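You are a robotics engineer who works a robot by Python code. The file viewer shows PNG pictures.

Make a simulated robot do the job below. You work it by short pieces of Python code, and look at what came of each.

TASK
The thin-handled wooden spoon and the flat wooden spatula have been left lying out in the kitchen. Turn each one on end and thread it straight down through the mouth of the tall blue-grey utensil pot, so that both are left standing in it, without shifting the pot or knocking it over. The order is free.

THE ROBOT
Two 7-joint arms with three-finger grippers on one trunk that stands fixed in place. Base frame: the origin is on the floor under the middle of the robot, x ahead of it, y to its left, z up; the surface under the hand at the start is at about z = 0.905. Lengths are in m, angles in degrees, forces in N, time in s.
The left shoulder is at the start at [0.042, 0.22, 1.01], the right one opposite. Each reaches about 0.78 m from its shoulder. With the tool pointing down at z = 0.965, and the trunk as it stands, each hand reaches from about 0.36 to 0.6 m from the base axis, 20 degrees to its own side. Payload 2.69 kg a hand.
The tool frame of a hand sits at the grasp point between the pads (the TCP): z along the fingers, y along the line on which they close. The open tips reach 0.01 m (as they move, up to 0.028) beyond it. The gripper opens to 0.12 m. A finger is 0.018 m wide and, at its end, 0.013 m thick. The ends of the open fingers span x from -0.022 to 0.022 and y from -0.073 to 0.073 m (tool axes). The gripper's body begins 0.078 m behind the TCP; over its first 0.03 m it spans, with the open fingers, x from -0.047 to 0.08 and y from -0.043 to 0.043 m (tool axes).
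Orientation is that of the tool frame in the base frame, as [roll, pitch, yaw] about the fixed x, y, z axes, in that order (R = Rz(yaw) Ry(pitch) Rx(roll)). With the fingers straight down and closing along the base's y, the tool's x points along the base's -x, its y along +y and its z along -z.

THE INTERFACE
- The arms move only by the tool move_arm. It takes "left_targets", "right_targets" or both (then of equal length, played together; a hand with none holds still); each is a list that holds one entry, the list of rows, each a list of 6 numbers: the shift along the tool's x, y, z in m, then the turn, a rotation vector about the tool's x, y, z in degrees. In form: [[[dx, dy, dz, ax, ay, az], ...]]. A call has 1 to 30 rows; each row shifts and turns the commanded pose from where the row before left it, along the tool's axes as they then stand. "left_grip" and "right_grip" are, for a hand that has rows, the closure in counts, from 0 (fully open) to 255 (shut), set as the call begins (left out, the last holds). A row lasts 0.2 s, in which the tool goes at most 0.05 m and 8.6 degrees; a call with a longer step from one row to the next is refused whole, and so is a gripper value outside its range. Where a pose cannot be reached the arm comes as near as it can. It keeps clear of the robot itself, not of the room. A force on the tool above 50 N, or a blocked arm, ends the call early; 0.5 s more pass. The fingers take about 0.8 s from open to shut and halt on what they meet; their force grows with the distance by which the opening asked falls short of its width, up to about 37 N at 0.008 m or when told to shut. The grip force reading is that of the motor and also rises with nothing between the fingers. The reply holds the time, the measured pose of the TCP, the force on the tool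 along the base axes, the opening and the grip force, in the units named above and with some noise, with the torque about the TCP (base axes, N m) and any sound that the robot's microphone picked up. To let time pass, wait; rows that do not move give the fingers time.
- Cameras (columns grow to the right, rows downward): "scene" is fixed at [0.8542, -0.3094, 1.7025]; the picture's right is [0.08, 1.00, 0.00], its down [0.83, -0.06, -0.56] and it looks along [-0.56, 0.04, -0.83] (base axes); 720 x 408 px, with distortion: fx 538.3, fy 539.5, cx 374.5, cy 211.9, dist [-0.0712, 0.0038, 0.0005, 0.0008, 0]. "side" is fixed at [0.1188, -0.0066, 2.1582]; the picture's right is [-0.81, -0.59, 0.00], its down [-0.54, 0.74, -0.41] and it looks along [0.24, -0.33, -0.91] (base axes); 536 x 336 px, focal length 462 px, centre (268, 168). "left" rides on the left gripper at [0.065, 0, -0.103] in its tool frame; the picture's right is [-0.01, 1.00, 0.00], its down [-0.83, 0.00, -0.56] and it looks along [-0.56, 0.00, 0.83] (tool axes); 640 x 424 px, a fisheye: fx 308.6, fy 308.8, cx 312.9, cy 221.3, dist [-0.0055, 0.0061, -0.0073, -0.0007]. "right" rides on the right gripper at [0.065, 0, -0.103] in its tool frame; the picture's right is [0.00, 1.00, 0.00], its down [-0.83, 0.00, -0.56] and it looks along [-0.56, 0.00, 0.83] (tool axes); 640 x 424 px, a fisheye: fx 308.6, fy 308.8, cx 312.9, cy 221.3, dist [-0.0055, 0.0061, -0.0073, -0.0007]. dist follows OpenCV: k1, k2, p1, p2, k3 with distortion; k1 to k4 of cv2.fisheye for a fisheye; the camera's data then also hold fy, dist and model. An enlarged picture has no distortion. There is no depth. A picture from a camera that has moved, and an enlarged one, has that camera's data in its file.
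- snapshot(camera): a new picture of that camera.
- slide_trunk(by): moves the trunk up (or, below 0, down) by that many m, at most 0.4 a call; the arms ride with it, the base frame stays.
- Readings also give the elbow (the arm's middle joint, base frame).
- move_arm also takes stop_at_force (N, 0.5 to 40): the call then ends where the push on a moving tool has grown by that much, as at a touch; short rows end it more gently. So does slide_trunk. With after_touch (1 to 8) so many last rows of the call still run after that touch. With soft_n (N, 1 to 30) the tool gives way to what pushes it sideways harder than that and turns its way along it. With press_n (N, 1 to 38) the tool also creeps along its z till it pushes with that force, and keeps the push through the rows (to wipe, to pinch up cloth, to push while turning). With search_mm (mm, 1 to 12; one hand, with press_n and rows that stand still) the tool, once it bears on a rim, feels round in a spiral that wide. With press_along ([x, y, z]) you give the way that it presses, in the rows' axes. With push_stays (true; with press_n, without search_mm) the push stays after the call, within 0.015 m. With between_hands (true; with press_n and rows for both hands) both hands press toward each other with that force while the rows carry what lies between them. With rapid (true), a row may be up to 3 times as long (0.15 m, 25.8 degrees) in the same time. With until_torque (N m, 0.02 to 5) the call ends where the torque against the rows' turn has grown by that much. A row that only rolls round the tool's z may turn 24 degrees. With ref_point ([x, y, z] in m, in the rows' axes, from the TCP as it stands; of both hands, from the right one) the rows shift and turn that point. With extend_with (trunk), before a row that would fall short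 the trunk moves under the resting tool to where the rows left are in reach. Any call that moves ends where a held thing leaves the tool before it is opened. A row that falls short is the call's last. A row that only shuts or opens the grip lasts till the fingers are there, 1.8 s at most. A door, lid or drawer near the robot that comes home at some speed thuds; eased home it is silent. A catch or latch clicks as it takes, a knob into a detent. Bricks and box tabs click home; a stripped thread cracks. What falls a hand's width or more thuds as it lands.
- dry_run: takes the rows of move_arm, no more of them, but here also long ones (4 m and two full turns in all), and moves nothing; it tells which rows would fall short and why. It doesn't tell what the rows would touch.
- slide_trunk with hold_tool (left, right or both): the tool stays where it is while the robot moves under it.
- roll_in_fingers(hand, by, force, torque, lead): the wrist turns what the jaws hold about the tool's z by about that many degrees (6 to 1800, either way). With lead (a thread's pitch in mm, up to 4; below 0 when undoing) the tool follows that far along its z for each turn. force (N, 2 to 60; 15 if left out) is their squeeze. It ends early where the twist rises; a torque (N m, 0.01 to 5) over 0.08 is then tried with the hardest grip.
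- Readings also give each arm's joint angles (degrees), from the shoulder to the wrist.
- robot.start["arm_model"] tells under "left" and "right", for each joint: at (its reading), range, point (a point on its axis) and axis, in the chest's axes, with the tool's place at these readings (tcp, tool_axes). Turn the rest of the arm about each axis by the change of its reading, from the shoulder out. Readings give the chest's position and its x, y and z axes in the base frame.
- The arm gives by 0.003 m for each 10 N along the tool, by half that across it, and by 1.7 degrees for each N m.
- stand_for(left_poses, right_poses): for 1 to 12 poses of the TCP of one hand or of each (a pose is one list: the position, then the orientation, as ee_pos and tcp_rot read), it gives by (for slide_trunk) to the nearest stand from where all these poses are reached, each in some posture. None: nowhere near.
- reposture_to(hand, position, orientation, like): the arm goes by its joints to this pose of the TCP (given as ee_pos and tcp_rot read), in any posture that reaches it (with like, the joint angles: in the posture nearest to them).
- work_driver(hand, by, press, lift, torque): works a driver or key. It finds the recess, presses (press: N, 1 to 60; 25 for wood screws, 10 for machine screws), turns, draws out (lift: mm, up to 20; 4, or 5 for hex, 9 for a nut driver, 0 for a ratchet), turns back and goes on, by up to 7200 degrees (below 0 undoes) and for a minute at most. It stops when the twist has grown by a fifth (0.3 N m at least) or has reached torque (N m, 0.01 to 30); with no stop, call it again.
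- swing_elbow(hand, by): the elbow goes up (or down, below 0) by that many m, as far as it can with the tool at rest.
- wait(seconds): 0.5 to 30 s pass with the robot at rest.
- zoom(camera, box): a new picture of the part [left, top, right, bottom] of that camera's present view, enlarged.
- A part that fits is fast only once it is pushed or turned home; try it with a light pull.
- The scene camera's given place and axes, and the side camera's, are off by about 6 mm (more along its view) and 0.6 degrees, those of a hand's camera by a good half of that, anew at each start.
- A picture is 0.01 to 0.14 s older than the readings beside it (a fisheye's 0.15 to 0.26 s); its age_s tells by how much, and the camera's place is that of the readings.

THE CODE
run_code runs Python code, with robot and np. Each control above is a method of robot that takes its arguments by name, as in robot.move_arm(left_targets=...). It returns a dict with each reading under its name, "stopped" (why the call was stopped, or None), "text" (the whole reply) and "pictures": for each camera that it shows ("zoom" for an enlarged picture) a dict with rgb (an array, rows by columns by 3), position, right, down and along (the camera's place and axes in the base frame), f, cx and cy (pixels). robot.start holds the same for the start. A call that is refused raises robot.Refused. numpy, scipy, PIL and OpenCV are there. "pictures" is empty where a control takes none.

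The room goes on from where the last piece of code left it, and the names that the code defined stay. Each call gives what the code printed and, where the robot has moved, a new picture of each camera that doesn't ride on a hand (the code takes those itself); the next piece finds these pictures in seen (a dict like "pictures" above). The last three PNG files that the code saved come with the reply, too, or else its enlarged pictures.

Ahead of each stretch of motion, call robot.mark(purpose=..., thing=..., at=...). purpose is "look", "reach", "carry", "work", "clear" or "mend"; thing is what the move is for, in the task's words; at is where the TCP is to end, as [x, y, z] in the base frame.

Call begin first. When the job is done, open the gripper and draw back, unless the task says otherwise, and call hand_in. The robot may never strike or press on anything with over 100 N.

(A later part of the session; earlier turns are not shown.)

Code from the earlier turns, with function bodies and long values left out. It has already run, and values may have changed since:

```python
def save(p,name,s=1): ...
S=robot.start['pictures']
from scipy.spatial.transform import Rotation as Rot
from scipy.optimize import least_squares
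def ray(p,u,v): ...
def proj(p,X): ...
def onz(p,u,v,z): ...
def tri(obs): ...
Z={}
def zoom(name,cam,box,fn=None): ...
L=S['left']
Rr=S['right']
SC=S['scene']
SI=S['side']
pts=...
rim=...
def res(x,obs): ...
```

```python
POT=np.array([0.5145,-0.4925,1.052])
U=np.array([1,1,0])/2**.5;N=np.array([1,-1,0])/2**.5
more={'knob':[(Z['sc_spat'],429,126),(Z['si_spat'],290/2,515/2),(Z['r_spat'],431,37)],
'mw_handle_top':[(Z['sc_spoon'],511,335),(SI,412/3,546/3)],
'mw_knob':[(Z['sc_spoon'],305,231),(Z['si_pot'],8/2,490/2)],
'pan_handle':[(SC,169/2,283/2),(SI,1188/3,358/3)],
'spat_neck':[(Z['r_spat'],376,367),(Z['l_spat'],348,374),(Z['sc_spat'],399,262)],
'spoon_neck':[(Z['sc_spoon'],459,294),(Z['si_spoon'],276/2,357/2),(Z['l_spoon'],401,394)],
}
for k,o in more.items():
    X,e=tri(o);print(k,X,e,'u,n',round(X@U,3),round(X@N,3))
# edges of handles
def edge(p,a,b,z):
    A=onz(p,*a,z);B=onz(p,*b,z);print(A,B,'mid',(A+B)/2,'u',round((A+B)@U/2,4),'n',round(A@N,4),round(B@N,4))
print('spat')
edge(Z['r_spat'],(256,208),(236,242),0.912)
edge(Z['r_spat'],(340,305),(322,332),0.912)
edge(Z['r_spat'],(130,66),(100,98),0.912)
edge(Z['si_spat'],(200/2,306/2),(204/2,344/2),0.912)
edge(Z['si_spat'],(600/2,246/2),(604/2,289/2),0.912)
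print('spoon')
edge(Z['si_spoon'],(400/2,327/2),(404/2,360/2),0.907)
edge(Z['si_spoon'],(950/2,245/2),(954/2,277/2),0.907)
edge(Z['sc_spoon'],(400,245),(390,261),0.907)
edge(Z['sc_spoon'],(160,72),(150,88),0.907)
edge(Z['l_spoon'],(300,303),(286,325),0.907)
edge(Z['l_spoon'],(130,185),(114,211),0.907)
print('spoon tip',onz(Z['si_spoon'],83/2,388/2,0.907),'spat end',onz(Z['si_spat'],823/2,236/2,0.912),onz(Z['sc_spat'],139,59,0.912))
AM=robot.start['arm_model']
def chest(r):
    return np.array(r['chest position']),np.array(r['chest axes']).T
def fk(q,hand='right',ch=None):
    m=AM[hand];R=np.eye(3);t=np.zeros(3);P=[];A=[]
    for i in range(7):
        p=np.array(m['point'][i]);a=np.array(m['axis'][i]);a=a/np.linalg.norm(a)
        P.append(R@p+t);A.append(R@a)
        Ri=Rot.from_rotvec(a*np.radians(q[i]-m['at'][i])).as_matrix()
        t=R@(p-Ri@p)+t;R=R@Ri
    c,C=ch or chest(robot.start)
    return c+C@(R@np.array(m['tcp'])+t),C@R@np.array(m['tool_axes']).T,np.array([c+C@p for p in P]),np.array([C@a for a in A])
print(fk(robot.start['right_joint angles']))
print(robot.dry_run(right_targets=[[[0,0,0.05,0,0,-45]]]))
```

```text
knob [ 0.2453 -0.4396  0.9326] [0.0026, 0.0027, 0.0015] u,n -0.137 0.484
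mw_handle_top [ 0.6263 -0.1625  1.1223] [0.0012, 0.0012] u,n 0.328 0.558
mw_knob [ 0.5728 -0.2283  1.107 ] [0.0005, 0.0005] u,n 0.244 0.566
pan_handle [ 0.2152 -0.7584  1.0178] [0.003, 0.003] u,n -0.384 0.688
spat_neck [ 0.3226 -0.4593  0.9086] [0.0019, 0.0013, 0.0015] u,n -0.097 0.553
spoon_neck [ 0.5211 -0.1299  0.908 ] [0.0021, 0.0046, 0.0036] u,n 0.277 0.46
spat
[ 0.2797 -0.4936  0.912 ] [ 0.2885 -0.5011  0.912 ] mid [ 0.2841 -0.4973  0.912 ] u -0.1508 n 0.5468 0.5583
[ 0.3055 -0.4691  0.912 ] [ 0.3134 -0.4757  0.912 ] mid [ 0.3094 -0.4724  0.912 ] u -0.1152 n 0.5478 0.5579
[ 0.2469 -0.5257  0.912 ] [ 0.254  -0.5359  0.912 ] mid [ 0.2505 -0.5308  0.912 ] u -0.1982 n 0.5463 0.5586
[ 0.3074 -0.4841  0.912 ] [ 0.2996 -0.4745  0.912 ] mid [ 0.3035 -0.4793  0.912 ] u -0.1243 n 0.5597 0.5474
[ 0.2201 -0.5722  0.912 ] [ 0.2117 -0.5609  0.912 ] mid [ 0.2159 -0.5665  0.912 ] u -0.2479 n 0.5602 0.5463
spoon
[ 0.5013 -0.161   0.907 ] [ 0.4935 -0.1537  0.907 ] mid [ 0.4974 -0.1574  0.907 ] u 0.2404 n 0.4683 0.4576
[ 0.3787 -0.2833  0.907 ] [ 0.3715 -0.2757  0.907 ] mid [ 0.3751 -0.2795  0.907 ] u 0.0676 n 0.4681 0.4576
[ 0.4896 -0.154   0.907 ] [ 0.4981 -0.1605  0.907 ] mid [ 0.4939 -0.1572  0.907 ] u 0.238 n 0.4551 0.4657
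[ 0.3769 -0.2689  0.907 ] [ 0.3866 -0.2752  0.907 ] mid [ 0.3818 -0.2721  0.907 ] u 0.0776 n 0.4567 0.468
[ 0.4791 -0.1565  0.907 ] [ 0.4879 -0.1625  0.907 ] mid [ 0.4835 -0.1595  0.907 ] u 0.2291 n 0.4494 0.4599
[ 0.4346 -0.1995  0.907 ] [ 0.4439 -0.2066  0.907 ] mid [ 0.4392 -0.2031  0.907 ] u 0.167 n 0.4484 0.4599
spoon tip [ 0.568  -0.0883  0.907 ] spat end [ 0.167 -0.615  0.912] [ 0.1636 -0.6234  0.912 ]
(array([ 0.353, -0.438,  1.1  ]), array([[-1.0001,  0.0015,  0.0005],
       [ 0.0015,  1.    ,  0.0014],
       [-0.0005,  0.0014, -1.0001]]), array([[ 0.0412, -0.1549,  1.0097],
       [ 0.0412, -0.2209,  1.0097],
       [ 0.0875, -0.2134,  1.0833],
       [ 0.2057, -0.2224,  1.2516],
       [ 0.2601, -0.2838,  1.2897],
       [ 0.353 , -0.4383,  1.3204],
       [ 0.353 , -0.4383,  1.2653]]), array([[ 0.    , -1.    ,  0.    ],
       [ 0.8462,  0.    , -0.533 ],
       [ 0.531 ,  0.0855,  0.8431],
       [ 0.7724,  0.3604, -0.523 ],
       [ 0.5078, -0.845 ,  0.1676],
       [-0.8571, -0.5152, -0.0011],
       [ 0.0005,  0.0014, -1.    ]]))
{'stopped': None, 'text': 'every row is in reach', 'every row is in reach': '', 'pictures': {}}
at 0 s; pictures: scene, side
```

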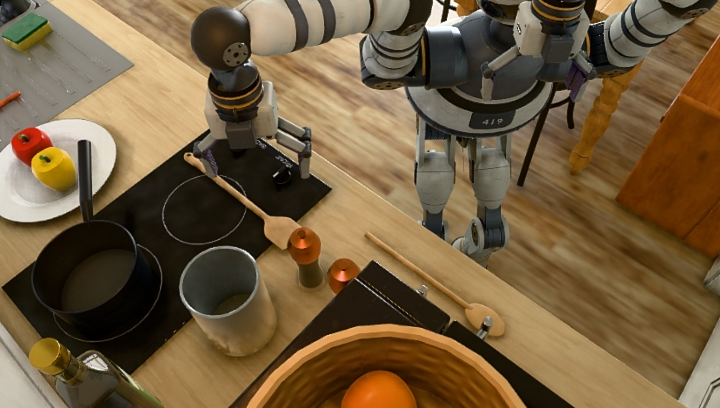

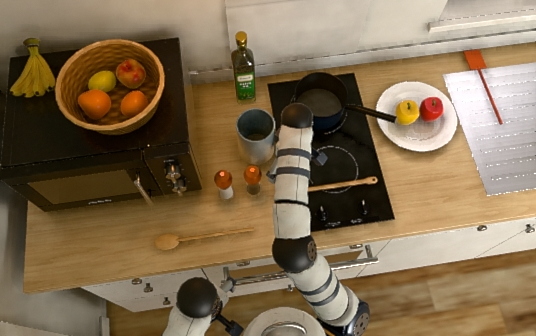

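```python
Zv=np.array([0,0,1.])
def frame(x,z):
    z=np.array(z,float);z/=np.linalg.norm(z);x=np.array(x,float);x=x-z*(x@z);x/=np.linalg.norm(x)
    return np.stack([x,np.cross(z,x),z],1)
def hd(a): return np.array([np.cos(np.radians(a)),np.sin(np.radians(a)),0])
def un(u,n,z): return u*U+n*N+z*Zv
def pose(r,h='right'): return np.array(r[h+'_ee_pos']),Rot.from_euler('xyz',r[h+'_tcp_rot'],degrees=True).as_matrix()
def rows_from(ps):
    out=[]
    for (p0,R0),(p1,R1) in zip(ps[:-1],ps[1:]):
        out.append([float(v) for v in list(R0.T@(p1-p0))+list(Rot.from_matrix(R0.T@R1).as_rotvec(degrees=True))])
    return out
def lin(a,b,n):
    rv=Rot.from_matrix(a[1].T@b[1]).as_rotvec()
    return [(a[0]+(b[0]-a[0])*t,a[1]@Rot.from_rotvec(rv*t).as_matrix()) for t in np.arange(1,n+1)/n]
RNG=np.array(AM['right']['range'])
def ik(q,ps,ch=None):
    q=np.array(q,float)
    for it in range(60):
        p,R,P,A=fk(q,ch=ch)
        e=np.r_[ps[0]-p,Rot.from_matrix(ps[1]@R.T).as_rotvec()*0.3]
        if np.linalg.norm(e)<2e-4:break
        J=np.vstack([np.cross(A,p-P).T,A.T*0.3])
        dq=J.T@np.linalg.solve(J@J.T+1e-4*np.eye(6),e)
        q=np.clip(q+np.degrees(dq),RNG[:,0],RNG[:,1])
    return q,np.linalg.norm(e)
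def sim(keys,q,ch=None):
    for a,b in zip(keys[:-1],keys[1:]):
        me=0;m6=200
        for ps in lin(a,b,12):
            q,e=ik(q,ps,ch);me=max(me,e);m6=min(m6,abs(q[5]))
        P=fk(q,ch=ch)[2]
        print(np.round(q),'err',round(me,4),'min|q6|',round(m6),'elbow',P[3],'wrist',P[5])
    return q
P0=pose(robot.start)
for sg in (-1,1):
  for head in (0,-20):
    print('--- x sign',sg,'heading',head)
    Rg=frame(sg*U,-Zv);Ri=frame(sg*Zv,hd(head))
    g1=un(-0.132,0.553,0.934);g2=un(0.238,0.461,0.93)
    top=np.r_[POT[:2],1.275]-0.022*hd(head);bot=top.copy();bot[2]=1.095
    keys=[P0,(g1+0.05*Zv,Rg),(g1,Rg),(g1+0.1*Zv,Rg),(top,Ri),(bot,Ri),(bot-0.08*hd(head)+0.05*Zv,Ri),(g2+0.15*Zv,Rg),(g2,Rg),(g2+0.2*Zv,Rg),(top,Ri),(bot,Ri)]
    sim(keys,robot.start['right_joint angles'])
    try: print(robot.dry_run(right_targets=[rows_from(keys)])['text'])
    except robot.Refused as e: print(e)
```

```text
--- x sign -1 heading 0
[ 170.   -2.  -67.   96.   31.  -75. -118.] err 0.0002 min|q6| 75 elbow [ 0.2044 -0.2352  1.252 ] wrist [ 0.2978 -0.4843  1.2043]
[ 167.   -1.  -64.  102.   34.  -66. -120.] err 0.0 min|q6| 66 elbow [ 0.2166 -0.2421  1.2428] wrist [ 0.2977 -0.4843  1.1544]
[ 170.   -3.  -72.   88.   31.  -85. -117.] err 0.0002 min|q6| 67 elbow [ 0.2025 -0.2314  1.2535] wrist [ 0.2978 -0.4843  1.2543]
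[170.  -3. -79.  87. 122. -78. -91.] err 0.0002 min|q6| 78 elbow [ 0.2008 -0.2326  1.2546] wrist [ 0.2721 -0.4925  1.275 ]
[ 158.    1.  -68.  110.  137.  -89. -120.] err 0.0 min|q6| 79 elbow [ 0.2488 -0.2507  1.2136] wrist [ 0.2721 -0.4925  1.095 ]
[ 168.   -1.  -80.  118.  125.  -97. -117.] err 0.0001 min|q6| 90 elbow [ 0.2087 -0.2433  1.2485] wrist [ 0.1921 -0.4924  1.1449]
[ 160.  -21.  -40.   43.   41. -106.  -54.] err 0.053 min|q6| 85 elbow [ 0.2428 -0.1356  1.2037] wrist [ 0.4943 -0.1577  1.3004]
[163. -23. -20.  75.  32. -73. -57.] err 0.0003 min|q6| 73 elbow [ 0.2327 -0.116   1.2043] wrist [ 0.4943 -0.1579  1.1504]
[ 159.  -10.  -22.   23.   25. -115.  -43.] err 0.0452 min|q6| 76 elbow [ 0.2552 -0.1781  1.2045] wrist [ 0.4845 -0.1597  1.3465]
[170.  -3. -79.  87. 122. -78. -91.] err 0.0106 min|q6| 78 elbow [ 0.1998 -0.2328  1.2552] wrist [ 0.2722 -0.4925  1.2749]
[ 159.    1.  -68.  110.  137.  -89. -120.] err 0.0 min|q6| 78 elbow [ 0.2477 -0.2513  1.2146] wrist [ 0.2721 -0.4925  1.095 ]
right hand would fall short: row 7, 8, 9, 10 (row 7: the arm would meet the robot's body; short by 0.213 m and 59.0 degrees; another posture of the arm reaches the last pose; with extend_with the robot looks for a place from which the rows are in reach)
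--- x sign -1 heading -20
[ 170.   -2.  -67.   96.   31.  -75. -118.] err 0.0002 min|q6| 75 elbow [ 0.2044 -0.2352  1.252 ] wrist [ 0.2978 -0.4843  1.2043]
[ 167.   -1.  -64.  102.   34.  -66. -120.] err 0.0 min|q6| 66 elbow [ 0.2166 -0.2421  1.2428] wrist [ 0.2977 -0.4843  1.1544]
[ 170.   -3.  -72.   88.   31.  -85. -117.] err 0.0002 min|q6| 67 elbow [ 0.2025 -0.2314  1.2535] wrist [ 0.2978 -0.4843  1.2543]
[166. -19. -81.  99. 126. -57. -86.] err 0.0002 min|q6| 57 elbow [ 0.2107 -0.1528  1.2382] wrist [ 0.2867 -0.4096  1.275 ]
[ 150.  -19.  -71.  122.  157.  -73. -112.] err 0.0 min|q6| 58 elbow [ 0.2693 -0.1536  1.18  ] wrist [ 0.2867 -0.4096  1.095 ]
[ 170.  -23.  -72.  134.  141.  -72. -117.] err 0.0032 min|q6| 72 elbow [ 0.1954 -0.132   1.2418] wrist [ 0.2113 -0.3834  1.1439]
[ 161.  -20.  -37.   43.   38. -106.  -53.] err 0.1285 min|q6| 70 elbow [ 0.2415 -0.1389  1.2065] wrist [ 0.4943 -0.1577  1.3004]
[163. -23. -20.  75.  32. -73. -57.] err 0.0002 min|q6| 73 elbow [ 0.2327 -0.116   1.2043] wrist [ 0.4943 -0.1579  1.1504]
[ 159.  -10.  -22.   23.   25. -115.  -43.] err 0.0452 min|q6| 76 elbow [ 0.2552 -0.1781  1.2045] wrist [ 0.4845 -0.1597  1.3465]
[168. -19. -78.  99. 125. -55. -88.] err 0.0246 min|q6| 55 elbow [ 0.2023 -0.1546  1.2446] wrist [ 0.2867 -0.4096  1.275 ]
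[ 153.  -18.  -69.  122.  156.  -72. -115.] err 0.0 min|q6| 56 elbow [ 0.2633 -0.1572  1.1891] wrist [ 0.2867 -0.4096  1.095 ]
right hand would fall short: row 6, 7, 8, 9, 10 (row 6: the arm would meet the robot's body; short by 0.01 m and 0.0 degrees; another posture of the arm reaches the last pose; with extend_with the robot looks for a place from which the rows are in reach)
--- x sign 1 heading 0
[145.  -6. -94.  96.  56. -93.  43.] err 0.0 min|q6| 93 elbow [ 0.2837 -0.2162  1.1732] wrist [ 0.2976 -0.4844  1.2044]
[141.  -7. -90. 103.  61. -87.  40.] err 0.0 min|q6| 87 elbow [ 0.2957 -0.2141  1.1537] wrist [ 0.2976 -0.4844  1.1544]
[ 150.   -5.  -97.   88.   52. -100.   46.] err 0.0002 min|q6| 88 elbow [ 0.2703 -0.2228  1.1916] wrist [ 0.2975 -0.4843  1.2544]
[170.  -3. -80.  87. 122. -78.  89.] err 0.0 min|q6| 78 elbow [ 0.2015 -0.2324  1.2541] wrist [ 0.2721 -0.4925  1.2749]
[158.   1. -68. 110. 138. -90.  60.] err 0.0 min|q6| 79 elbow [ 0.2496 -0.2503  1.2129] wrist [ 0.2721 -0.4925  1.0949]
[167.  -1. -80. 118. 125. -97.  63.] err 0.0001 min|q6| 90 elbow [ 0.2096 -0.2431  1.2478] wrist [ 0.1921 -0.4924  1.1448]
[ 160.  -21.  -40.   43.   41. -106.  126.] err 0.0531 min|q6| 85 elbow [ 0.2427 -0.1355  1.2038] wrist [ 0.4942 -0.1577  1.3004]
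[163. -23. -20.  75.  32. -73. 123.] err 0.0002 min|q6| 73 elbow [ 0.2327 -0.116   1.2044] wrist [ 0.4942 -0.1579  1.1504]
[ 159.  -10.  -22.   22.   25. -115.  137.] err 0.0449 min|q6| 76 elbow [ 0.256  -0.1786  1.2037] wrist [ 0.4847 -0.1596  1.3466]
[170.  -3. -79.  87. 122. -78.  89.] err 0.0106 min|q6| 78 elbow [ 0.1998 -0.2328  1.2552] wrist [ 0.2722 -0.4925  1.2748]
[159.   1. -68. 110. 137. -89.  60.] err 0.0 min|q6| 78 elbow [ 0.2478 -0.2513  1.2146] wrist [ 0.2721 -0.4925  1.0949]
right hand would fall short: row 7, 8, 9, 10 (row 7: the arm would meet the robot's body; short by 0.213 m and 59.0 degrees; another posture of the arm reaches the last pose; with extend_with the robot looks for a place from which the rows are in reach)
--- x sign 1 heading -20
[145.  -6. -94.  96.  56. -93.  43.] err 0.0 min|q6| 93 elbow [ 0.2837 -0.2162  1.1732] wrist [ 0.2976 -0.4844  1.2044]
[141.  -7. -90. 103.  61. -87.  40.] err 0.0 min|q6| 87 elbow [ 0.2957 -0.2141  1.1537] wrist [ 0.2976 -0.4844  1.1544]
[ 150.   -5.  -97.   88.   52. -100.   46.] err 0.0002 min|q6| 88 elbow [ 0.2703 -0.2228  1.1916] wrist [ 0.2975 -0.4843  1.2544]
[160. -19. -89.  99. 129. -62.  98.] err 0.0 min|q6| 62 elbow [ 0.2314 -0.1506  1.2205] wrist [ 0.2867 -0.4096  1.2749]
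[144. -20. -78. 122. 158. -75.  74.] err 0.0 min|q6| 63 elbow [ 0.2838 -0.146   1.155 ] wrist [ 0.2867 -0.4096  1.0949]
[170. -23. -72. 134. 141. -72.  63.] err 0.005 min|q6| 72 elbow [ 0.1954 -0.132   1.2418] wrist [ 0.2113 -0.3834  1.1438]
[ 161.  -20.  -37.   43.   38. -106.  127.] err 0.1286 min|q6| 70 elbow [ 0.2414 -0.1388  1.2066] wrist [ 0.4942 -0.1577  1.3004]
[163. -23. -20.  75.  32. -73. 123.] err 0.0002 min|q6| 73 elbow [ 0.2327 -0.116   1.2044] wrist [ 0.4942 -0.1579  1.1504]
[ 159.  -10.  -22.   22.   25. -115.  137.] err 0.0449 min|q6| 76 elbow [ 0.256  -0.1786  1.2037] wrist [ 0.4847 -0.1596  1.3466]
[168. -19. -78.  99. 125. -55.  92.] err 0.0248 min|q6| 55 elbow [ 0.2024 -0.1545  1.2446] wrist [ 0.2867 -0.4096  1.2749]
[153. -18. -69. 122. 156. -72.  65.] err 0.0 min|q6| 56 elbow [ 0.2634 -0.1572  1.189 ] wrist [ 0.2867 -0.4096  1.0949]
right hand would fall short: row 6, 7, 8, 9, 10, 11 (row 6: the arm would meet the robot's body; short by 0.012 m and 0.0 degrees; another posture of the arm reaches the last pose; with extend_with the robot looks for a place from which the rows are in reach)
at 0 s; pictures: scene, side
```

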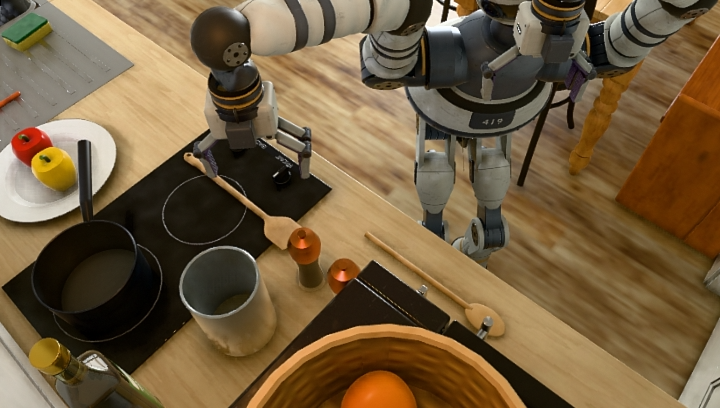

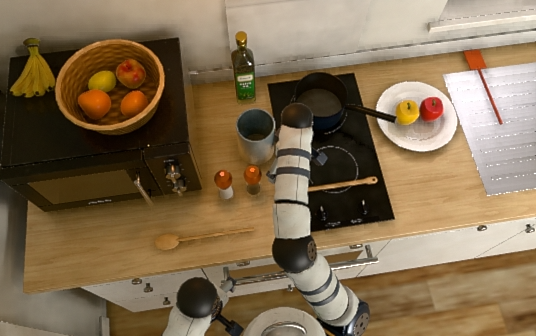

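```python
def dry(keys,lkeys=None):
    kw=dict(right_targets=[rows_from(keys)])
    if lkeys: kw['left_targets']=[rows_from(lkeys)]
    try: return robot.dry_run(**kw)['text']
    except robot.Refused as e: return 'REFUSED '+str(e)
PL0=pose(robot.start,'left')
for sg in (-1,1):
    Rg=frame(sg*U,-Zv);Ri=frame(sg*Zv,hd(0))
    top=np.r_[POT[:2],1.275]-0.022*hd(0);bot=top.copy();bot[2]=1.095
    keys=[P0,(un(0.1,0.461,1.05),Rg),(g2+0.05*Zv,Rg),(g2,Rg)]
    print(sg,'direct',dry(keys));sim(keys,robot.start['right_joint angles'])
    lk=[PL0]+[(PL0[0]+np.array([0,0.2,0]),PL0[1])]*3
    print(sg,'direct, left away',dry(keys,lk))
print(robot.stand_for(right_poses=[list(g2)+list(Rot.from_matrix(Rg).as_euler('xyz',degrees=True))])['text'])
```

```text
-1 direct right hand would fall short: row 1, 2, 3 (row 1: the arm would meet the robot's body; short by 0.078 m and 18.0 degrees; another posture of the arm reaches the last pose; with extend_with the robot looks for a place from which the rows are in reach)
[170. -23. -48.  89.  39. -92. -84.] err 0.0596 min|q6| 92 elbow [ 0.2029 -0.1265  1.2344] wrist [ 0.4131 -0.2964  1.2318]
[164. -23. -24.  68.  32. -83. -57.] err 0.0578 min|q6| 83 elbow [ 0.2272 -0.1177  1.2105] wrist [ 0.4943 -0.1579  1.2004]
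[163. -23. -20.  75.  32. -73. -57.] err 0.0002 min|q6| 73 elbow [ 0.2327 -0.116   1.2043] wrist [ 0.4943 -0.1579  1.1504]
-1 direct, left away left hand would fall short: row 1, 2, 3 (row 1: joint 1, 6 at its end (1 is at the shoulder); short by 0.023 m and 0.0 degrees; another posture of the arm reaches the last pose; with extend_with the robot looks for a place from which the rows are in reach)
right hand would fall short: row 1, 2, 3 (row 1: the arm would meet the robot's body; short by 0.078 m and 18.0 degrees; another posture of the arm reaches the last pose; with extend_with the robot looks for a place from which the rows are in reach)
1 direct right hand would fall short: row 1, 2, 3 (row 1: the arm would meet the robot's body; short by 0.076 m and 53.0 degrees; another posture of the arm reaches the last pose; with extend_with the robot looks for a place from which the rows are in reach)
[170. -23. -48.  89.  39. -92.  96.] err 0.0597 min|q6| 92 elbow [ 0.2029 -0.1265  1.2344] wrist [ 0.4131 -0.2965  1.2318]
[164. -23. -24.  68.  32. -83. 123.] err 0.0578 min|q6| 83 elbow [ 0.2271 -0.1177  1.2106] wrist [ 0.4942 -0.1579  1.2004]
[163. -23. -20.  75.  32. -73. 123.] err 0.0002 min|q6| 73 elbow [ 0.2327 -0.116   1.2044] wrist [ 0.4942 -0.1579  1.1504]
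1 direct, left away left hand would fall short: row 1, 2, 3 (row 1: joint 1, 6 at its end (1 is at the shoulder); short by 0.026 m and 0.0 degrees; another posture of the arm reaches the last pose; with extend_with the robot looks for a place from which the rows are in reach)
right hand would fall short: row 1, 2, 3 (row 1: the arm would meet the robot's body; short by 0.076 m and 53.0 degrees; another posture of the arm reaches the last pose; with extend_with the robot looks for a place from which the rows are in reach)
by: 0.0
at 0 s; pictures: scene, side
```

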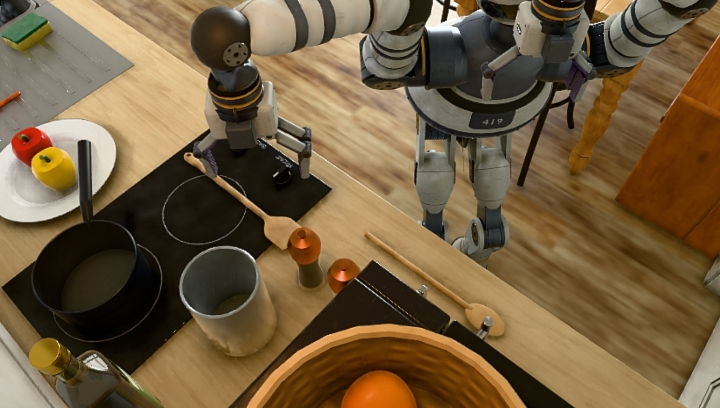

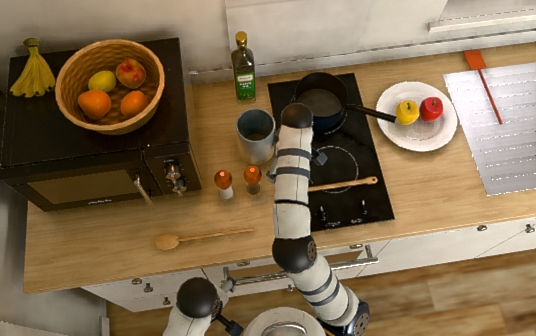

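```python
def swivel(P):
    s,e,w=P[1],P[3],P[5];a=(w-s)/np.linalg.norm(w-s)
    up=Zv-a*a[2];up/=np.linalg.norm(up);out=np.cross(a,up)
    return np.degrees(np.arctan2((e-s)@out,(e-s)@up))
def iks(ps,sw,q0,ch=None):
    def f(q):
        p,R,P,A=fk(q,ch=ch)
        return np.r_[ps[0]-p,Rot.from_matrix(ps[1]@R.T).as_rotvec()*0.3,np.radians(swivel(P)-sw)*0.1]
    s=least_squares(f,np.array(q0,float));return s.x,np.linalg.norm(s.fun)
q0=np.array(robot.start['right_joint angles'])
print('start swivel',swivel(fk(q0)[2]))
sg=1
Rg=frame(sg*U,-Zv)
def potpose(z,head,sg): return (np.r_[POT[:2],z]-0.022*hd(head),frame(sg*Zv,hd(head)))
cases={'start':(P0,q0),'g2':((g2,Rg),[163,-23,-20,75,32,-73,123]),'g2up':((un(0.18,0.45,1.05),Rg),[163,-23,-20,75,32,-73,123]),'g1':((g1,Rg),[141,-7,-90,103,61,-87,40])}
for h in (0,25):
    cases['top%d'%h]=(potpose(1.265,h,sg),[170,-3,-80,87,122,-78,89]);cases['bot%d'%h]=(potpose(1.09,h,sg),[158,1,-68,110,138,-90,60])
for k,(ps,q) in cases.items():
    print(k)
    for sw in (-50,-30,-10,10,30,50,70):
        q,e=iks(ps,sw,q);ok=np.all((q>=RNG[:,0])&(q<=RNG[:,1]))
        print('  ',sw,np.round(q),'ok' if ok and e<1e-3 else 'NO',fk(q)[2][3])
```

```text
start swivel -42.499242524877154
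start
   -50 [ 166.   -6.  -75.   70.   37. -102.  -62.] ok [ 0.2199 -0.217   1.2412]
   -30 [176.  -2. -58.  70.  23. -96. -52.] NO [ 0.1833 -0.2359  1.2649]
   -10 [184.   5. -41.  70.   8. -93. -41.] NO [ 0.1494 -0.2669  1.2776]
   10 [190.  15. -26.  70.  -8. -93. -29.] NO [ 0.1223 -0.306   1.2776]
   30 [194.  25. -10.  70. -23. -96. -17.] NO [ 0.1053 -0.3486  1.2649]
   50 [ 194.   36.    6.   70.  -37. -102.   -7.] NO [ 0.1004 -0.3896  1.2412]
   70 [ 190.   47.   26.   70.  -51. -111.    2.] NO [ 0.1083 -0.424   1.2093]
g2
   -50 [157. -32. -38.  75.  48. -81. 114.] NO [ 0.2367 -0.0792  1.1748]
   -30 [163. -22. -19.  75.  30. -73. 124.] ok [ 0.2325 -0.1195  1.2064]
   -10 [165. -11.  -2.  75.  10. -68. 136.] ok [ 0.2341 -0.1681  1.2232]
   10 [164.   1.  14.  75. -10. -68. 150.] ok [ 0.2412 -0.219   1.2232]
   30 [159.  12.  31.  75. -30. -73. 162.] ok [ 0.253  -0.2661  1.2064]
   50 [152.  21.  50.  75. -48. -81. 172.] NO [ 0.268  -0.3037  1.1748]
   70 [141.  27.  70.  75. -64. -91. 179.] NO [ 0.2845 -0.3274  1.1322]
g2up
   -50 [171. -29. -40.  74.  40. -95. 111.] NO [ 0.1956 -0.0979  1.2256]
   -30 [177. -19. -21.  74.  25. -88. 121.] NO [ 0.181  -0.1377  1.2528]
   -10 [180.  -7.  -4.  74.   8. -85. 133.] NO [ 0.1752 -0.1857  1.2673]
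   10 [179.   4.  12.  74.  -8. -85. 145.] NO [ 0.1789 -0.236   1.2673]
   30 [175.  15.  29.  74. -25. -88. 157.] NO [ 0.1917 -0.2826  1.2528]
   50 [167.  24.  48.  74. -40. -95. 168.] ok [ 0.212  -0.3198  1.2256]
   70 [ 156.   30.   70.   74.  -55. -104.  176.] NO [ 0.2375 -0.3432  1.1888]
g1
   -50 [156.  -5. -76. 102.  48. -75.  49.] ok [ 0.2567 -0.2225  1.2075]
   -30 [170.   0. -62. 102.  31. -64.  63.] ok [ 0.2071 -0.2479  1.2491]
   -10 [182.   9. -50. 102.  11. -58.  80.] NO [ 0.1542 -0.2873  1.2712]
   10 [193.  20. -39. 102. -11. -58.  99.] NO [ 0.1044 -0.3357  1.2712]
   30 [202.  32. -30. 102. -31. -64. 116.] NO [ 0.0637 -0.3875  1.2491]
   50 [211.  46. -22. 102. -48. -75. 129.] NO [ 0.037  -0.4364  1.2075]
   70 [218.  60. -15. 102. -61. -88. 139.] NO [ 0.0274 -0.4764  1.1515]
top0
   -50 [163.  -4. -86.  89. 128. -84.  91.] ok [ 0.2243 -0.2278  1.2377]
   -30 [177.  -1. -70.  89. 116. -71.  83.] NO [ 0.1737 -0.2407  1.2697]
   -10 [189.   5. -56.  89. 105. -58.  77.] NO [ 0.122  -0.2687  1.2867]
   10 [199.  14. -43.  89.  93. -43.  74.] NO [ 0.0754 -0.3084  1.2867]
   30 [208.  25. -31.  89.  78. -29.  76.] NO [ 0.0394 -0.3549  1.2697]
   50 [214.  37. -19.  89.  48. -16.  94.] NO [ 0.0186 -0.4027  1.2377]
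   70 [218.  50.  -7.  89. -26. -13. 155.] NO [ 0.0153 -0.4461  1.1946]
bot0
   -50 [151.  -2. -73. 111. 143. -95.  65.] ok [ 0.2726 -0.2404  1.1876]
   -30 [166.   5. -61. 111. 133. -83.  53.] ok [ 0.2225 -0.2692  1.2341]
   -10 [179.  13. -51. 111. 125. -70.  42.] NO [ 0.1658 -0.3101  1.2589]
   10 [191.  24. -43. 111. 119. -56.  32.] NO [ 0.1092 -0.3582  1.2589]
   30 [203.  36. -37. 111. 115. -40.  22.] NO [ 0.0597 -0.4076  1.2341]
   50 [215.  50. -33. 111. 116. -25.   8.] NO [ 0.0232 -0.4524  1.1876]
   70 [231.  63. -34. 111. 137. -11. -25.] NO [ 0.0041 -0.4872  1.1249]
top25
   -50 [ 159.   19.  -87.   57.  134. -103.   99.] ok [ 0.2236 -0.3413  1.2041]
   -30 [169.  20. -72.  57. 116. -95.  93.] ok [ 0.1929 -0.3477  1.2253]
   -10 [178.  24. -58.  57.  99. -86.  90.] NO [ 0.1599 -0.3624  1.2365]
   10 [186.  30. -44.  57.  81. -76.  90.] NO [ 0.1287 -0.3836  1.2365]
   30 [192.  37. -30.  57.  63. -66.  93.] NO [ 0.1028 -0.4088  1.2253]
   50 [197.  46. -15.  57.  42. -59. 100.] NO [ 0.0856 -0.4349  1.2041]
   70 [199.  55.   1.  57.  19. -54. 110.] NO [ 0.079  -0.4588  1.1756]
bot25
   -50 [ 146.   17.  -75.   82.  135. -113.   71.] ok [ 0.2684 -0.3339  1.1552]
   -30 [ 159.   22.  -64.   82.  117. -102.   62.] ok [ 0.229  -0.3529  1.1909]
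   -10 [170.  29. -53.  82. 102. -89.  58.] NO [ 0.1832 -0.3799  1.21  ]
   10 [182.  37. -44.  82.  88. -76.  57.] NO [ 0.1364 -0.4117  1.21  ]
   30 [192.  47. -35.  82.  72. -62.  59.] NO [ 0.0943 -0.4443  1.1909]
   50 [203.  58. -29.  82.  53. -50.  67.] NO [ 0.0621 -0.4738  1.1552]
   70 [216.  69. -24.  82.  28. -41.  81.] NO [ 0.0435 -0.4968  1.107 ]
at 0 s; pictures: none, as the robot has not moved
```

```python
def tilt(R,ax,deg): return Rot.from_rotvec(np.array(ax)*np.radians(deg)).as_matrix()@R
for sg in (-1,1):
    Rg=frame(sg*U,-Zv)
    print('====',sg)
    for name,keys in {
      'low':[P0,(un(-0.03,0.47,0.97),Rg),(un(0.1,0.461,0.955),Rg),(g2+0.02*Zv,Rg),(g2,Rg)],
      'tilted':[P0,(un(0.06,0.46,1.0),tilt(Rg,N,30)),(un(0.18,0.461,0.97),tilt(Rg,N,25)),(g2+0.02*Zv,Rg),(g2,Rg)],
      'tilted2':[P0,(un(0.08,0.44,1.0),tilt(Rg,N,45)),(un(0.22,0.45,0.97),tilt(Rg,N,40)),(g2+0.02*Zv,Rg),(g2,Rg)],
      'side':[P0,(un(0.0,0.42,1.0),tilt(Rg,U,25)),(un(0.15,0.43,0.97),tilt(Rg,U,20)),(g2+0.02*Zv,Rg),(g2,Rg)],
      }.items():
        print(name,keys[1][1][:,2],dry(keys));sim(keys,q0)
```

```text
==== -1
low [-0. -0. -1.] right hand would fall short: row 1, 2, 3, 4 (row 1: the arm would meet the robot's body; short by 0.046 m and 13.0 degrees; another posture of the arm reaches the last pose; with extend_with the robot looks for a place from which the rows are in reach)
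[ 170.  -23.  -60.  115.   40.  -75. -112.] err 0.0227 min|q6| 75 elbow [ 0.1995 -0.1297  1.2382] wrist [ 0.3118 -0.3679  1.1771]
[170. -23. -35. 103.  38. -72. -84.] err 0.0537 min|q6| 72 elbow [ 0.2055 -0.122   1.2306] wrist [ 0.4072 -0.2767  1.1386]
[164. -23. -21.  73.  32. -77. -57.] err 0.0486 min|q6| 72 elbow [ 0.2298 -0.1166  1.2075] wrist [ 0.4943 -0.1579  1.1704]
[163. -23. -20.  75.  32. -73. -57.] err 0.0002 min|q6| 73 elbow [ 0.2327 -0.116   1.2043] wrist [ 0.4943 -0.1579  1.1504]
tilted [ 0.3536  0.3536 -0.866 ] right hand would fall short: row 1, 2, 3, 4 (row 1: the arm would meet the robot's body; short by 0.079 m and 22.0 degrees; another posture of the arm reaches the last pose; with extend_with the robot looks for a place from which the rows are in reach)
[ 170.  -23.  -64.  118.   67.  -90. -120.] err 0.0252 min|q6| 90 elbow [ 0.1983 -0.1305  1.2393] wrist [ 0.2895 -0.3771  1.1764]
[170. -23. -36. 106.  65. -71. -96.] err 0.0569 min|q6| 71 elbow [ 0.2053 -0.1226  1.231 ] wrist [ 0.3967 -0.2864  1.1329]
[164. -23. -21.  73.  32. -77. -57.] err 0.0524 min|q6| 69 elbow [ 0.2297 -0.1166  1.2075] wrist [ 0.4943 -0.1579  1.1704]
[163. -23. -20.  75.  32. -73. -57.] err 0.0002 min|q6| 73 elbow [ 0.2327 -0.116   1.2043] wrist [ 0.4943 -0.1579  1.1504]
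tilted2 [ 0.5     0.5    -0.7071] right hand would fall short: row 1, 2, 3, 4 (row 1: the arm would meet the robot's body; short by 0.096 m and 29.0 degrees; another posture of the arm reaches the last pose; with extend_with the robot looks for a place from which the rows are in reach)
[ 170.  -23.  -64.  128.   78.  -96. -130.] err 0.0218 min|q6| 94 elbow [ 0.1982 -0.1306  1.2394] wrist [ 0.2564 -0.3767  1.144 ]
[ 170.  -23.  -33.  113.   84.  -69. -107.] err 0.0624 min|q6| 69 elbow [ 0.2058 -0.1213  1.23  ] wrist [ 0.3808 -0.2814  1.1003]
[164. -23. -21.  73.  32. -77. -57.] err 0.0594 min|q6| 65 elbow [ 0.2298 -0.1166  1.2075] wrist [ 0.4943 -0.1579  1.1704]
[163. -23. -20.  75.  32. -73. -57.] err 0.0002 min|q6| 73 elbow [ 0.2327 -0.116   1.2043] wrist [ 0.4943 -0.1579  1.1504]
side [-0.2988  0.2988 -0.9063] right hand would fall short: row 3 (row 3: the arm would meet the other arm; short by 0.021 m and 4.0 degrees; another posture of the arm reaches the last pose; with extend_with the robot looks for a place from which the rows are in reach)
[ 170.  -19.  -54.  101.   32. -101. -102.] err 0.0002 min|q6| 100 elbow [ 0.2043 -0.148   1.2413] wrist [ 0.3629 -0.3628  1.1996]
[164. -23. -38.  84.  44. -97. -78.] err 0.0002 min|q6| 97 elbow [ 0.2281 -0.1233  1.2125] wrist [ 0.4634 -0.2515  1.1771]
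[164. -23. -21.  73.  32. -77. -57.] err 0.0002 min|q6| 77 elbow [ 0.2298 -0.1166  1.2075] wrist [ 0.4943 -0.1579  1.1704]
[163. -23. -20.  75.  32. -73. -57.] err 0.0002 min|q6| 73 elbow [ 0.2327 -0.116   1.2043] wrist [ 0.4943 -0.1579  1.1504]
==== 1
low [-0. -0. -1.] right hand would fall short: row 1, 2, 3, 4 (row 1: the arm would meet the robot's body; short by 0.037 m and 31.0 degrees; another posture of the arm reaches the last pose; with extend_with the robot looks for a place from which the rows are in reach)
[170. -23. -60. 115.  40. -75.  68.] err 0.0227 min|q6| 75 elbow [ 0.1995 -0.1297  1.2382] wrist [ 0.3117 -0.368   1.1771]
[170. -23. -35. 103.  38. -72.  96.] err 0.0538 min|q6| 72 elbow [ 0.2055 -0.122   1.2306] wrist [ 0.4071 -0.2768  1.1385]
[164. -23. -21.  73.  32. -77. 123.] err 0.0487 min|q6| 72 elbow [ 0.2297 -0.1166  1.2076] wrist [ 0.4942 -0.1579  1.1704]
[163. -23. -20.  75.  32. -73. 123.] err 0.0002 min|q6| 73 elbow [ 0.2327 -0.116   1.2044] wrist [ 0.4942 -0.1579  1.1504]
tilted [ 0.3536  0.3536 -0.866 ] right hand would fall short: row 1, 2, 3, 4 (row 1: the arm would meet the robot's body; short by 0.017 m and 13.0 degrees; another posture of the arm reaches the last pose; with extend_with the robot looks for a place from which the rows are in reach)
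[170. -23. -64. 118.  67. -90.  60.] err 0.0252 min|q6| 90 elbow [ 0.1983 -0.1305  1.2393] wrist [ 0.2894 -0.3771  1.1764]
[170. -23. -36. 106.  65. -71.  84.] err 0.057 min|q6| 71 elbow [ 0.2053 -0.1226  1.231 ] wrist [ 0.3966 -0.2864  1.1329]
[164. -23. -21.  73.  32. -77. 123.] err 0.0525 min|q6| 69 elbow [ 0.2297 -0.1166  1.2076] wrist [ 0.4942 -0.1579  1.1704]
[163. -23. -20.  75.  32. -73. 123.] err 0.0002 min|q6| 73 elbow [ 0.2327 -0.116   1.2044] wrist [ 0.4942 -0.1579  1.1504]
tilted2 [ 0.5     0.5    -0.7071] right hand would fall short: row 1, 2, 3, 4 (row 1: the arm would meet the robot's body; short by 0.014 m and 10.0 degrees; another posture of the arm reaches the last pose; with extend_with the robot looks for a place from which the rows are in reach)
[170. -23. -64. 128.  78. -96.  50.] err 0.0213 min|q6| 96 elbow [ 0.1982 -0.1306  1.2394] wrist [ 0.2563 -0.3767  1.1439]
[170. -23. -33. 113.  84. -69.  73.] err 0.0624 min|q6| 69 elbow [ 0.2058 -0.1213  1.23  ] wrist [ 0.3807 -0.2814  1.1002]
[164. -23. -21.  73.  32. -77. 123.] err 0.0595 min|q6| 65 elbow [ 0.2297 -0.1166  1.2076] wrist [ 0.4942 -0.1579  1.1704]
[163. -23. -20.  75.  32. -73. 123.] err 0.0002 min|q6| 73 elbow [ 0.2327 -0.116   1.2044] wrist [ 0.4942 -0.1579  1.1504]
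side [-0.2988  0.2988 -0.9063] right hand would fall short: row 2, 3 (row 2: the arm would meet the other arm; short by 0.124 m and 4.0 degrees; another posture of the arm reaches the last pose; with extend_with the robot looks for a place from which the rows are in reach)
[ 160.  -23.  -68.  101.   38. -107.   68.] err 0.0133 min|q6| 100 elbow [ 0.2343 -0.1312  1.2103] wrist [ 0.3609 -0.3697  1.1976]
[164. -23. -38.  84.  44. -97. 102.] err 0.0007 min|q6| 97 elbow [ 0.228  -0.1233  1.2125] wrist [ 0.4633 -0.2515  1.1771]
[164. -23. -21.  73.  32. -77. 123.] err 0.0002 min|q6| 77 elbow [ 0.2297 -0.1166  1.2076] wrist [ 0.4942 -0.1579  1.1704]
[163. -23. -20.  75.  32. -73. 123.] err 0.0002 min|q6| 73 elbow [ 0.2327 -0.116   1.2044] wrist [ 0.4942 -0.1579  1.1504]
at 0 s; pictures: scene, side
```

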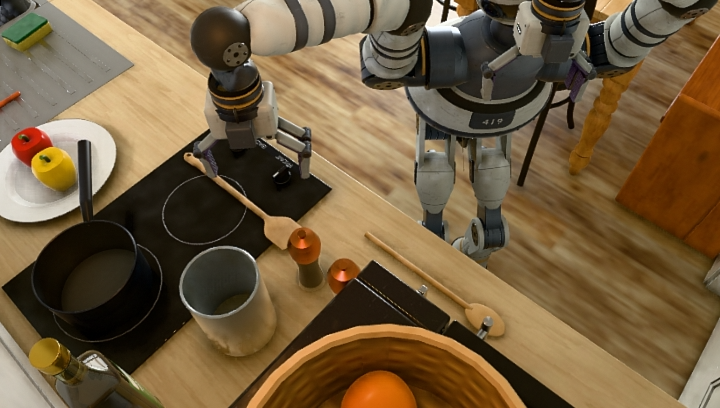

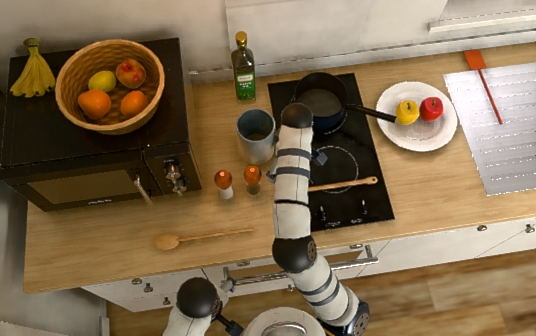

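```python
def eul(R): return [float(v) for v in Rot.from_matrix(R).as_euler('xyz',degrees=True)]
def sf(p,R): return robot.stand_for(right_poses=[[float(v) for v in p]+eul(R)])['text']
sh=np.array([0.0412,-0.2209,1.0097])
import time
t=time.time()
for d in ([1,0,0],[1,0,1],[0.3,-0.7,0.7],[0.25,0,1]):
    d=np.array(d,float);d/=np.linalg.norm(d);R=frame([0.01,0.02,1] if abs(d[2])<0.9 else [-1,0,0],d)
    print(d,[(L_,sf(sh+d*L_,R)) for L_ in (0.74,0.77,0.78,0.79,0.80,0.815,0.83)],time.time()-t)
```

```text
[1. 0. 0.] [(0.74, 'by: -0.1'), (0.77, 'by: None'), (0.78, 'by: None'), (0.79, 'by: None'), (0.8, 'by: None'), (0.815, 'by: None'), (0.83, 'by: None')] 1.0614027976989746
[0.7071 0.     0.7071] [(0.74, 'by: 0.0'), (0.77, 'by: None'), (0.78, 'by: None'), (0.79, 'by: None'), (0.8, 'by: None'), (0.815, 'by: None'), (0.83, 'by: None')] 2.262089490890503
[ 0.29   -0.6767  0.6767] [(0.74, 'by: 0.0'), (0.77, 'by: None'), (0.78, 'by: None'), (0.79, 'by: None'), (0.8, 'by: None'), (0.815, 'by: None'), (0.83, 'by: None')] 3.3532114028930664
[0.2425 0.     0.9701] [(0.74, 'by: 0.0'), (0.77, 'by: None'), (0.78, 'by: None'), (0.79, 'by: None'), (0.8, 'by: None'), (0.815, 'by: None'), (0.83, 'by: None')] 4.417531251907349
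at 0 s; pictures: scene, side
```

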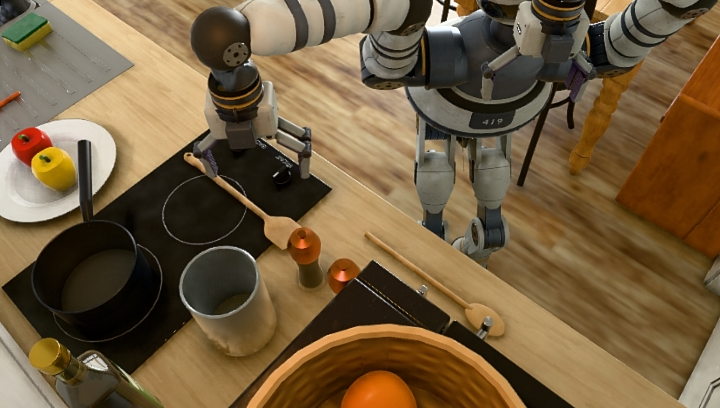

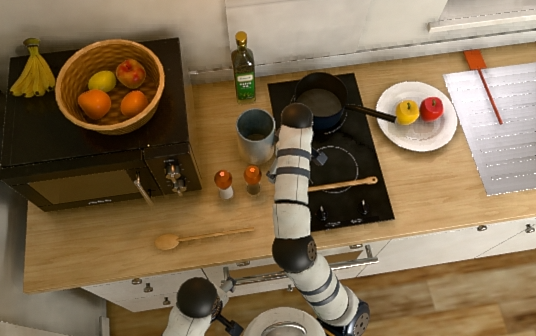

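```python
for d in ([1,0,0],[-0.7,-0.7,0],[-0.6,-0.6,0.5],[0,-0.7,0.7],[0,-0.1,1],[0,-1,0]):
    d=np.array(d,float);d/=np.linalg.norm(d);R=frame([0.01,0.02,1] if abs(d[2])<0.9 else [-1,0,0],d)
    print(d,[(L_,sf(sh+d*L_,R)[4:]) for L_ in (0.72,0.73,0.74,0.75,0.76,0.77,0.78,0.79,0.80,0.82)])
P=fk([90,0,0,2,0,0,0])[2];print(np.linalg.norm(P[5]-P[1]))
for a in (10,20,30,40,60,75): P=fk([90,0,0,a,0,0,0])[2];print(a,np.linalg.norm(P[5]-P[1]))
```

```text
[1. 0. 0.] [(0.72, '-0.1'), (0.73, '-0.1'), (0.74, '-0.1'), (0.75, '-0.1'), (0.76, '-0.1'), (0.77, 'None'), (0.78, 'None'), (0.79, 'None'), (0.8, 'None'), (0.82, 'None')]
[-0.7071 -0.7071  0.    ] [(0.72, '0.0'), (0.73, '0.0'), (0.74, '0.0'), (0.75, '0.0'), (0.76, 'None'), (0.77, 'None'), (0.78, 'None'), (0.79, 'None'), (0.8, 'None'), (0.82, 'None')]
[-0.6092 -0.6092  0.5077] [(0.72, '0.0'), (0.73, '0.0'), (0.74, '0.0'), (0.75, '0.0'), (0.76, 'None'), (0.77, 'None'), (0.78, 'None'), (0.79, 'None'), (0.8, 'None'), (0.82, 'None')]
[ 0.     -0.7071  0.7071] [(0.72, '0.0'), (0.73, '0.0'), (0.74, '0.0'), (0.75, '0.0'), (0.76, 'None'), (0.77, 'None'), (0.78, 'None'), (0.79, 'None'), (0.8, 'None'), (0.82, 'None')]
[ 0.     -0.0995  0.995 ] [(0.72, 'None'), (0.73, 'None'), (0.74, 'None'), (0.75, 'None'), (0.76, 'None'), (0.77, 'None'), (0.78, 'None'), (0.79, 'None'), (0.8, 'None'), (0.82, 'None')]
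[ 0. -1.  0.] [(0.72, '0.0'), (0.73, '0.0'), (0.74, '0.0'), (0.75, '0.0'), (0.76, 'None'), (0.77, 'None'), (0.78, 'None'), (0.79, 'None'), (0.8, 'None'), (0.82, 'None')]
0.5609128370868517
10 0.5628200384542634
20 0.5613543035634113
30 0.555623071248742
40 0.5456701717274519
60 0.5134356851123002
75 0.4789731452610485
at 0 s; pictures: scene, side
```

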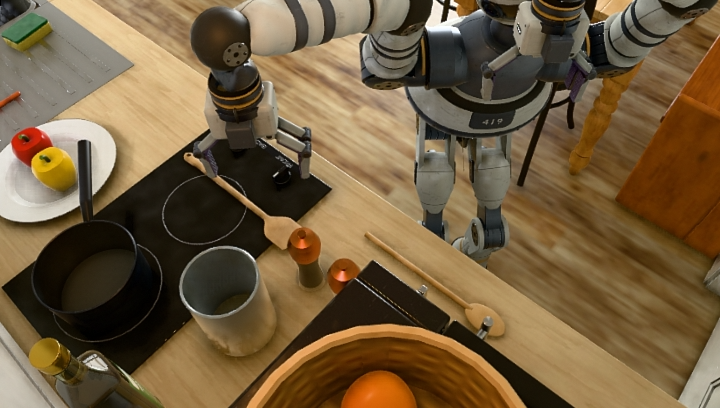

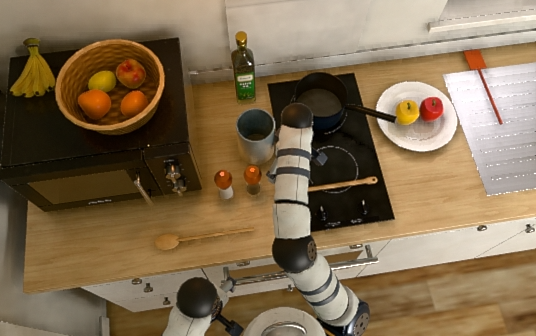

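```python
def chm(x,z,bow): return np.array([x,0,z]),Rot.from_euler('y',bow,degrees=True).as_matrix()
Rg=frame(U,-Zv)
for ch in (chm(0.0226,1.017,21.8),chm(0.015,1.077,18),chm(-0.01,1.077,8)):
    print('chest',ch[0])
    for p in (un(-0.05,0.5,1.05),un(0.05,0.46,1.03),un(0.15,0.46,1.0),un(0.238,0.461,0.98),un(0.238,0.461,0.93)):
        q=[163,-23,-30,75,32,-73,100];s=''
        for sw in (-50,-35,-20,-5,10,25,40,55):
            q,e=iks((p,Rg),sw,q,ch);s+=' %d:(%d,%d)%s'%(sw,q[0],q[1],'*' if q[0]<170 and q[1]>-17 else ' ')
        print(p,s)
```

```text
chest [0.0226 0.     1.017 ]
[ 0.3182 -0.3889  1.05  ]  -50:(169,-19)  -35:(179,-15)  -20:(188,-8)  -5:(195,0)  10:(200,9)  25:(204,19)  40:(206,29)  55:(206,40) 
[ 0.3606 -0.2899  1.03  ]  -50:(175,-29)  -35:(184,-21)  -20:(190,-12)  -5:(194,-2)  10:(196,8)  25:(196,19)  40:(194,30)  55:(189,40) 
[ 0.4313 -0.2192  1.    ]  -50:(170,-30)  -35:(176,-22)  -20:(180,-13)  -5:(181,-3)  10:(181,6)  25:(179,16)  40:(174,25)  55:(167,33)*
[ 0.4943 -0.1577  0.98  ]  -50:(159,-29)  -35:(164,-22)  -20:(166,-15)* -5:(167,-7)* 10:(166,0)* 25:(163,8)* 40:(158,15)* 55:(152,20)*
[ 0.4943 -0.1577  0.93  ]  -50:(157,-32)  -35:(162,-24)  -20:(164,-16)* -5:(165,-7)* 10:(164,1)* 25:(160,9)* 40:(156,16)* 55:(149,22)*
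chest [0.015 0.    1.077]
[ 0.3182 -0.3889  1.05  ]  -50:(161,-20)  -35:(172,-15)  -20:(181,-7)  -5:(188,1)  10:(193,11)  25:(197,22)  40:(200,33)  55:(201,44) 
[ 0.3606 -0.2899  1.03  ]  -50:(167,-30)  -35:(176,-22)  -20:(182,-12)  -5:(186,-1)  10:(188,9)  25:(188,21)  40:(186,33)  55:(181,43) 
[ 0.4313 -0.2192  1.    ]  -50:(161,-32)  -35:(167,-23)  -20:(171,-13)  -5:(173,-3)  10:(172,6)  25:(170,17)  40:(165,26)* 55:(158,35)*
[ 0.4943 -0.1577  0.98  ]  -50:(150,-32)  -35:(155,-24)  -20:(158,-16)* -5:(159,-7)* 10:(158,0)* 25:(155,8)* 40:(150,16)* 55:(143,22)*
[ 0.4943 -0.1577  0.93  ]  -50:(146,-33)  -35:(151,-25)  -20:(154,-17)  -5:(155,-8)* 10:(154,0)* 25:(151,9)* 40:(146,16)* 55:(139,23)*
chest [-0.01   0.     1.077]
[ 0.3182 -0.3889  1.05  ]  -50:(149,-19)  -35:(159,-13)* -20:(168,-5)* -5:(174,3)  10:(179,12)  25:(183,23)  40:(184,34)  55:(184,45) 
[ 0.3606 -0.2899  1.03  ]  -50:(153,-29)  -35:(162,-20)  -20:(168,-11)* -5:(171,0)  10:(173,10)  25:(173,21)  40:(171,32)  55:(165,42)*
[ 0.4313 -0.2192  1.    ]  -50:(146,-30)  -35:(153,-22)  -20:(156,-13)* -5:(158,-3)* 10:(158,6)* 25:(155,16)* 40:(151,25)* 55:(143,32)*
[ 0.4943 -0.1577  0.98  ]  -50:(135,-28)  -35:(140,-22)  -20:(142,-15)* -5:(143,-7)* 10:(142,0)* 25:(140,7)* 40:(135,13)* 55:(129,18)*
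[ 0.4943 -0.1577  0.93  ]  -50:(131,-30)  -35:(136,-23)  -20:(139,-16)* -5:(140,-8)* 10:(139,0)* 25:(136,7)* 40:(131,14)* 55:(125,19)*
at 0 s; pictures: none, as the robot has not moved
```

```python
robot.mark(purpose='reach',thing='thin-handled wooden spoon',at=[float(v) for v in g2])
r=robot.slide_trunk(by=0.06)
print(r['text'])
```

```text
time_s: 1.4
left_ee_pos: [0.2827, -0.0315, 1.2018]
left_tcp_rot: [180.0, -0.3, 179.9]
left_force: [0.9, 0.2, 0.8]
left_wrist_torque: [0.01, 0.02, 0.04]
left_grip_width: 0.1198
left_grasp_force: 0.0
left_joint angles: [168.0, -6.6, 54.0, 60.6, -12.0, -102.4, 50.7]
left_elbow: [0.1158, 0.1607, 1.3396]
right_ee_pos: [0.3566, -0.4374, 1.1592]
right_tcp_rot: [-180.0, -0.3, 179.8]
right_force: [0.5, 0.2, 0.4]
right_wrist_torque: [-0.01, 0.03, -0.03]
right_grip_width: 0.1202
right_grasp_force: 0.0
right_joint angles: [162.7, 8.0, -39.0, 59.8, 9.4, -95.9, -37.7]
right_elbow: [0.1411, -0.2802, 1.3237]
trunk travel left (down, up): [-0.437, 0.001]
chest position: [-0.0157, -0.0007, 1.0772]
chest axes: [[0.9912, 0.0001, -0.1327], [-0.0001, 1.0, -0.0001], [0.1327, 0.0001, 0.9912]]
at 1 s; pictures: scene, side
```

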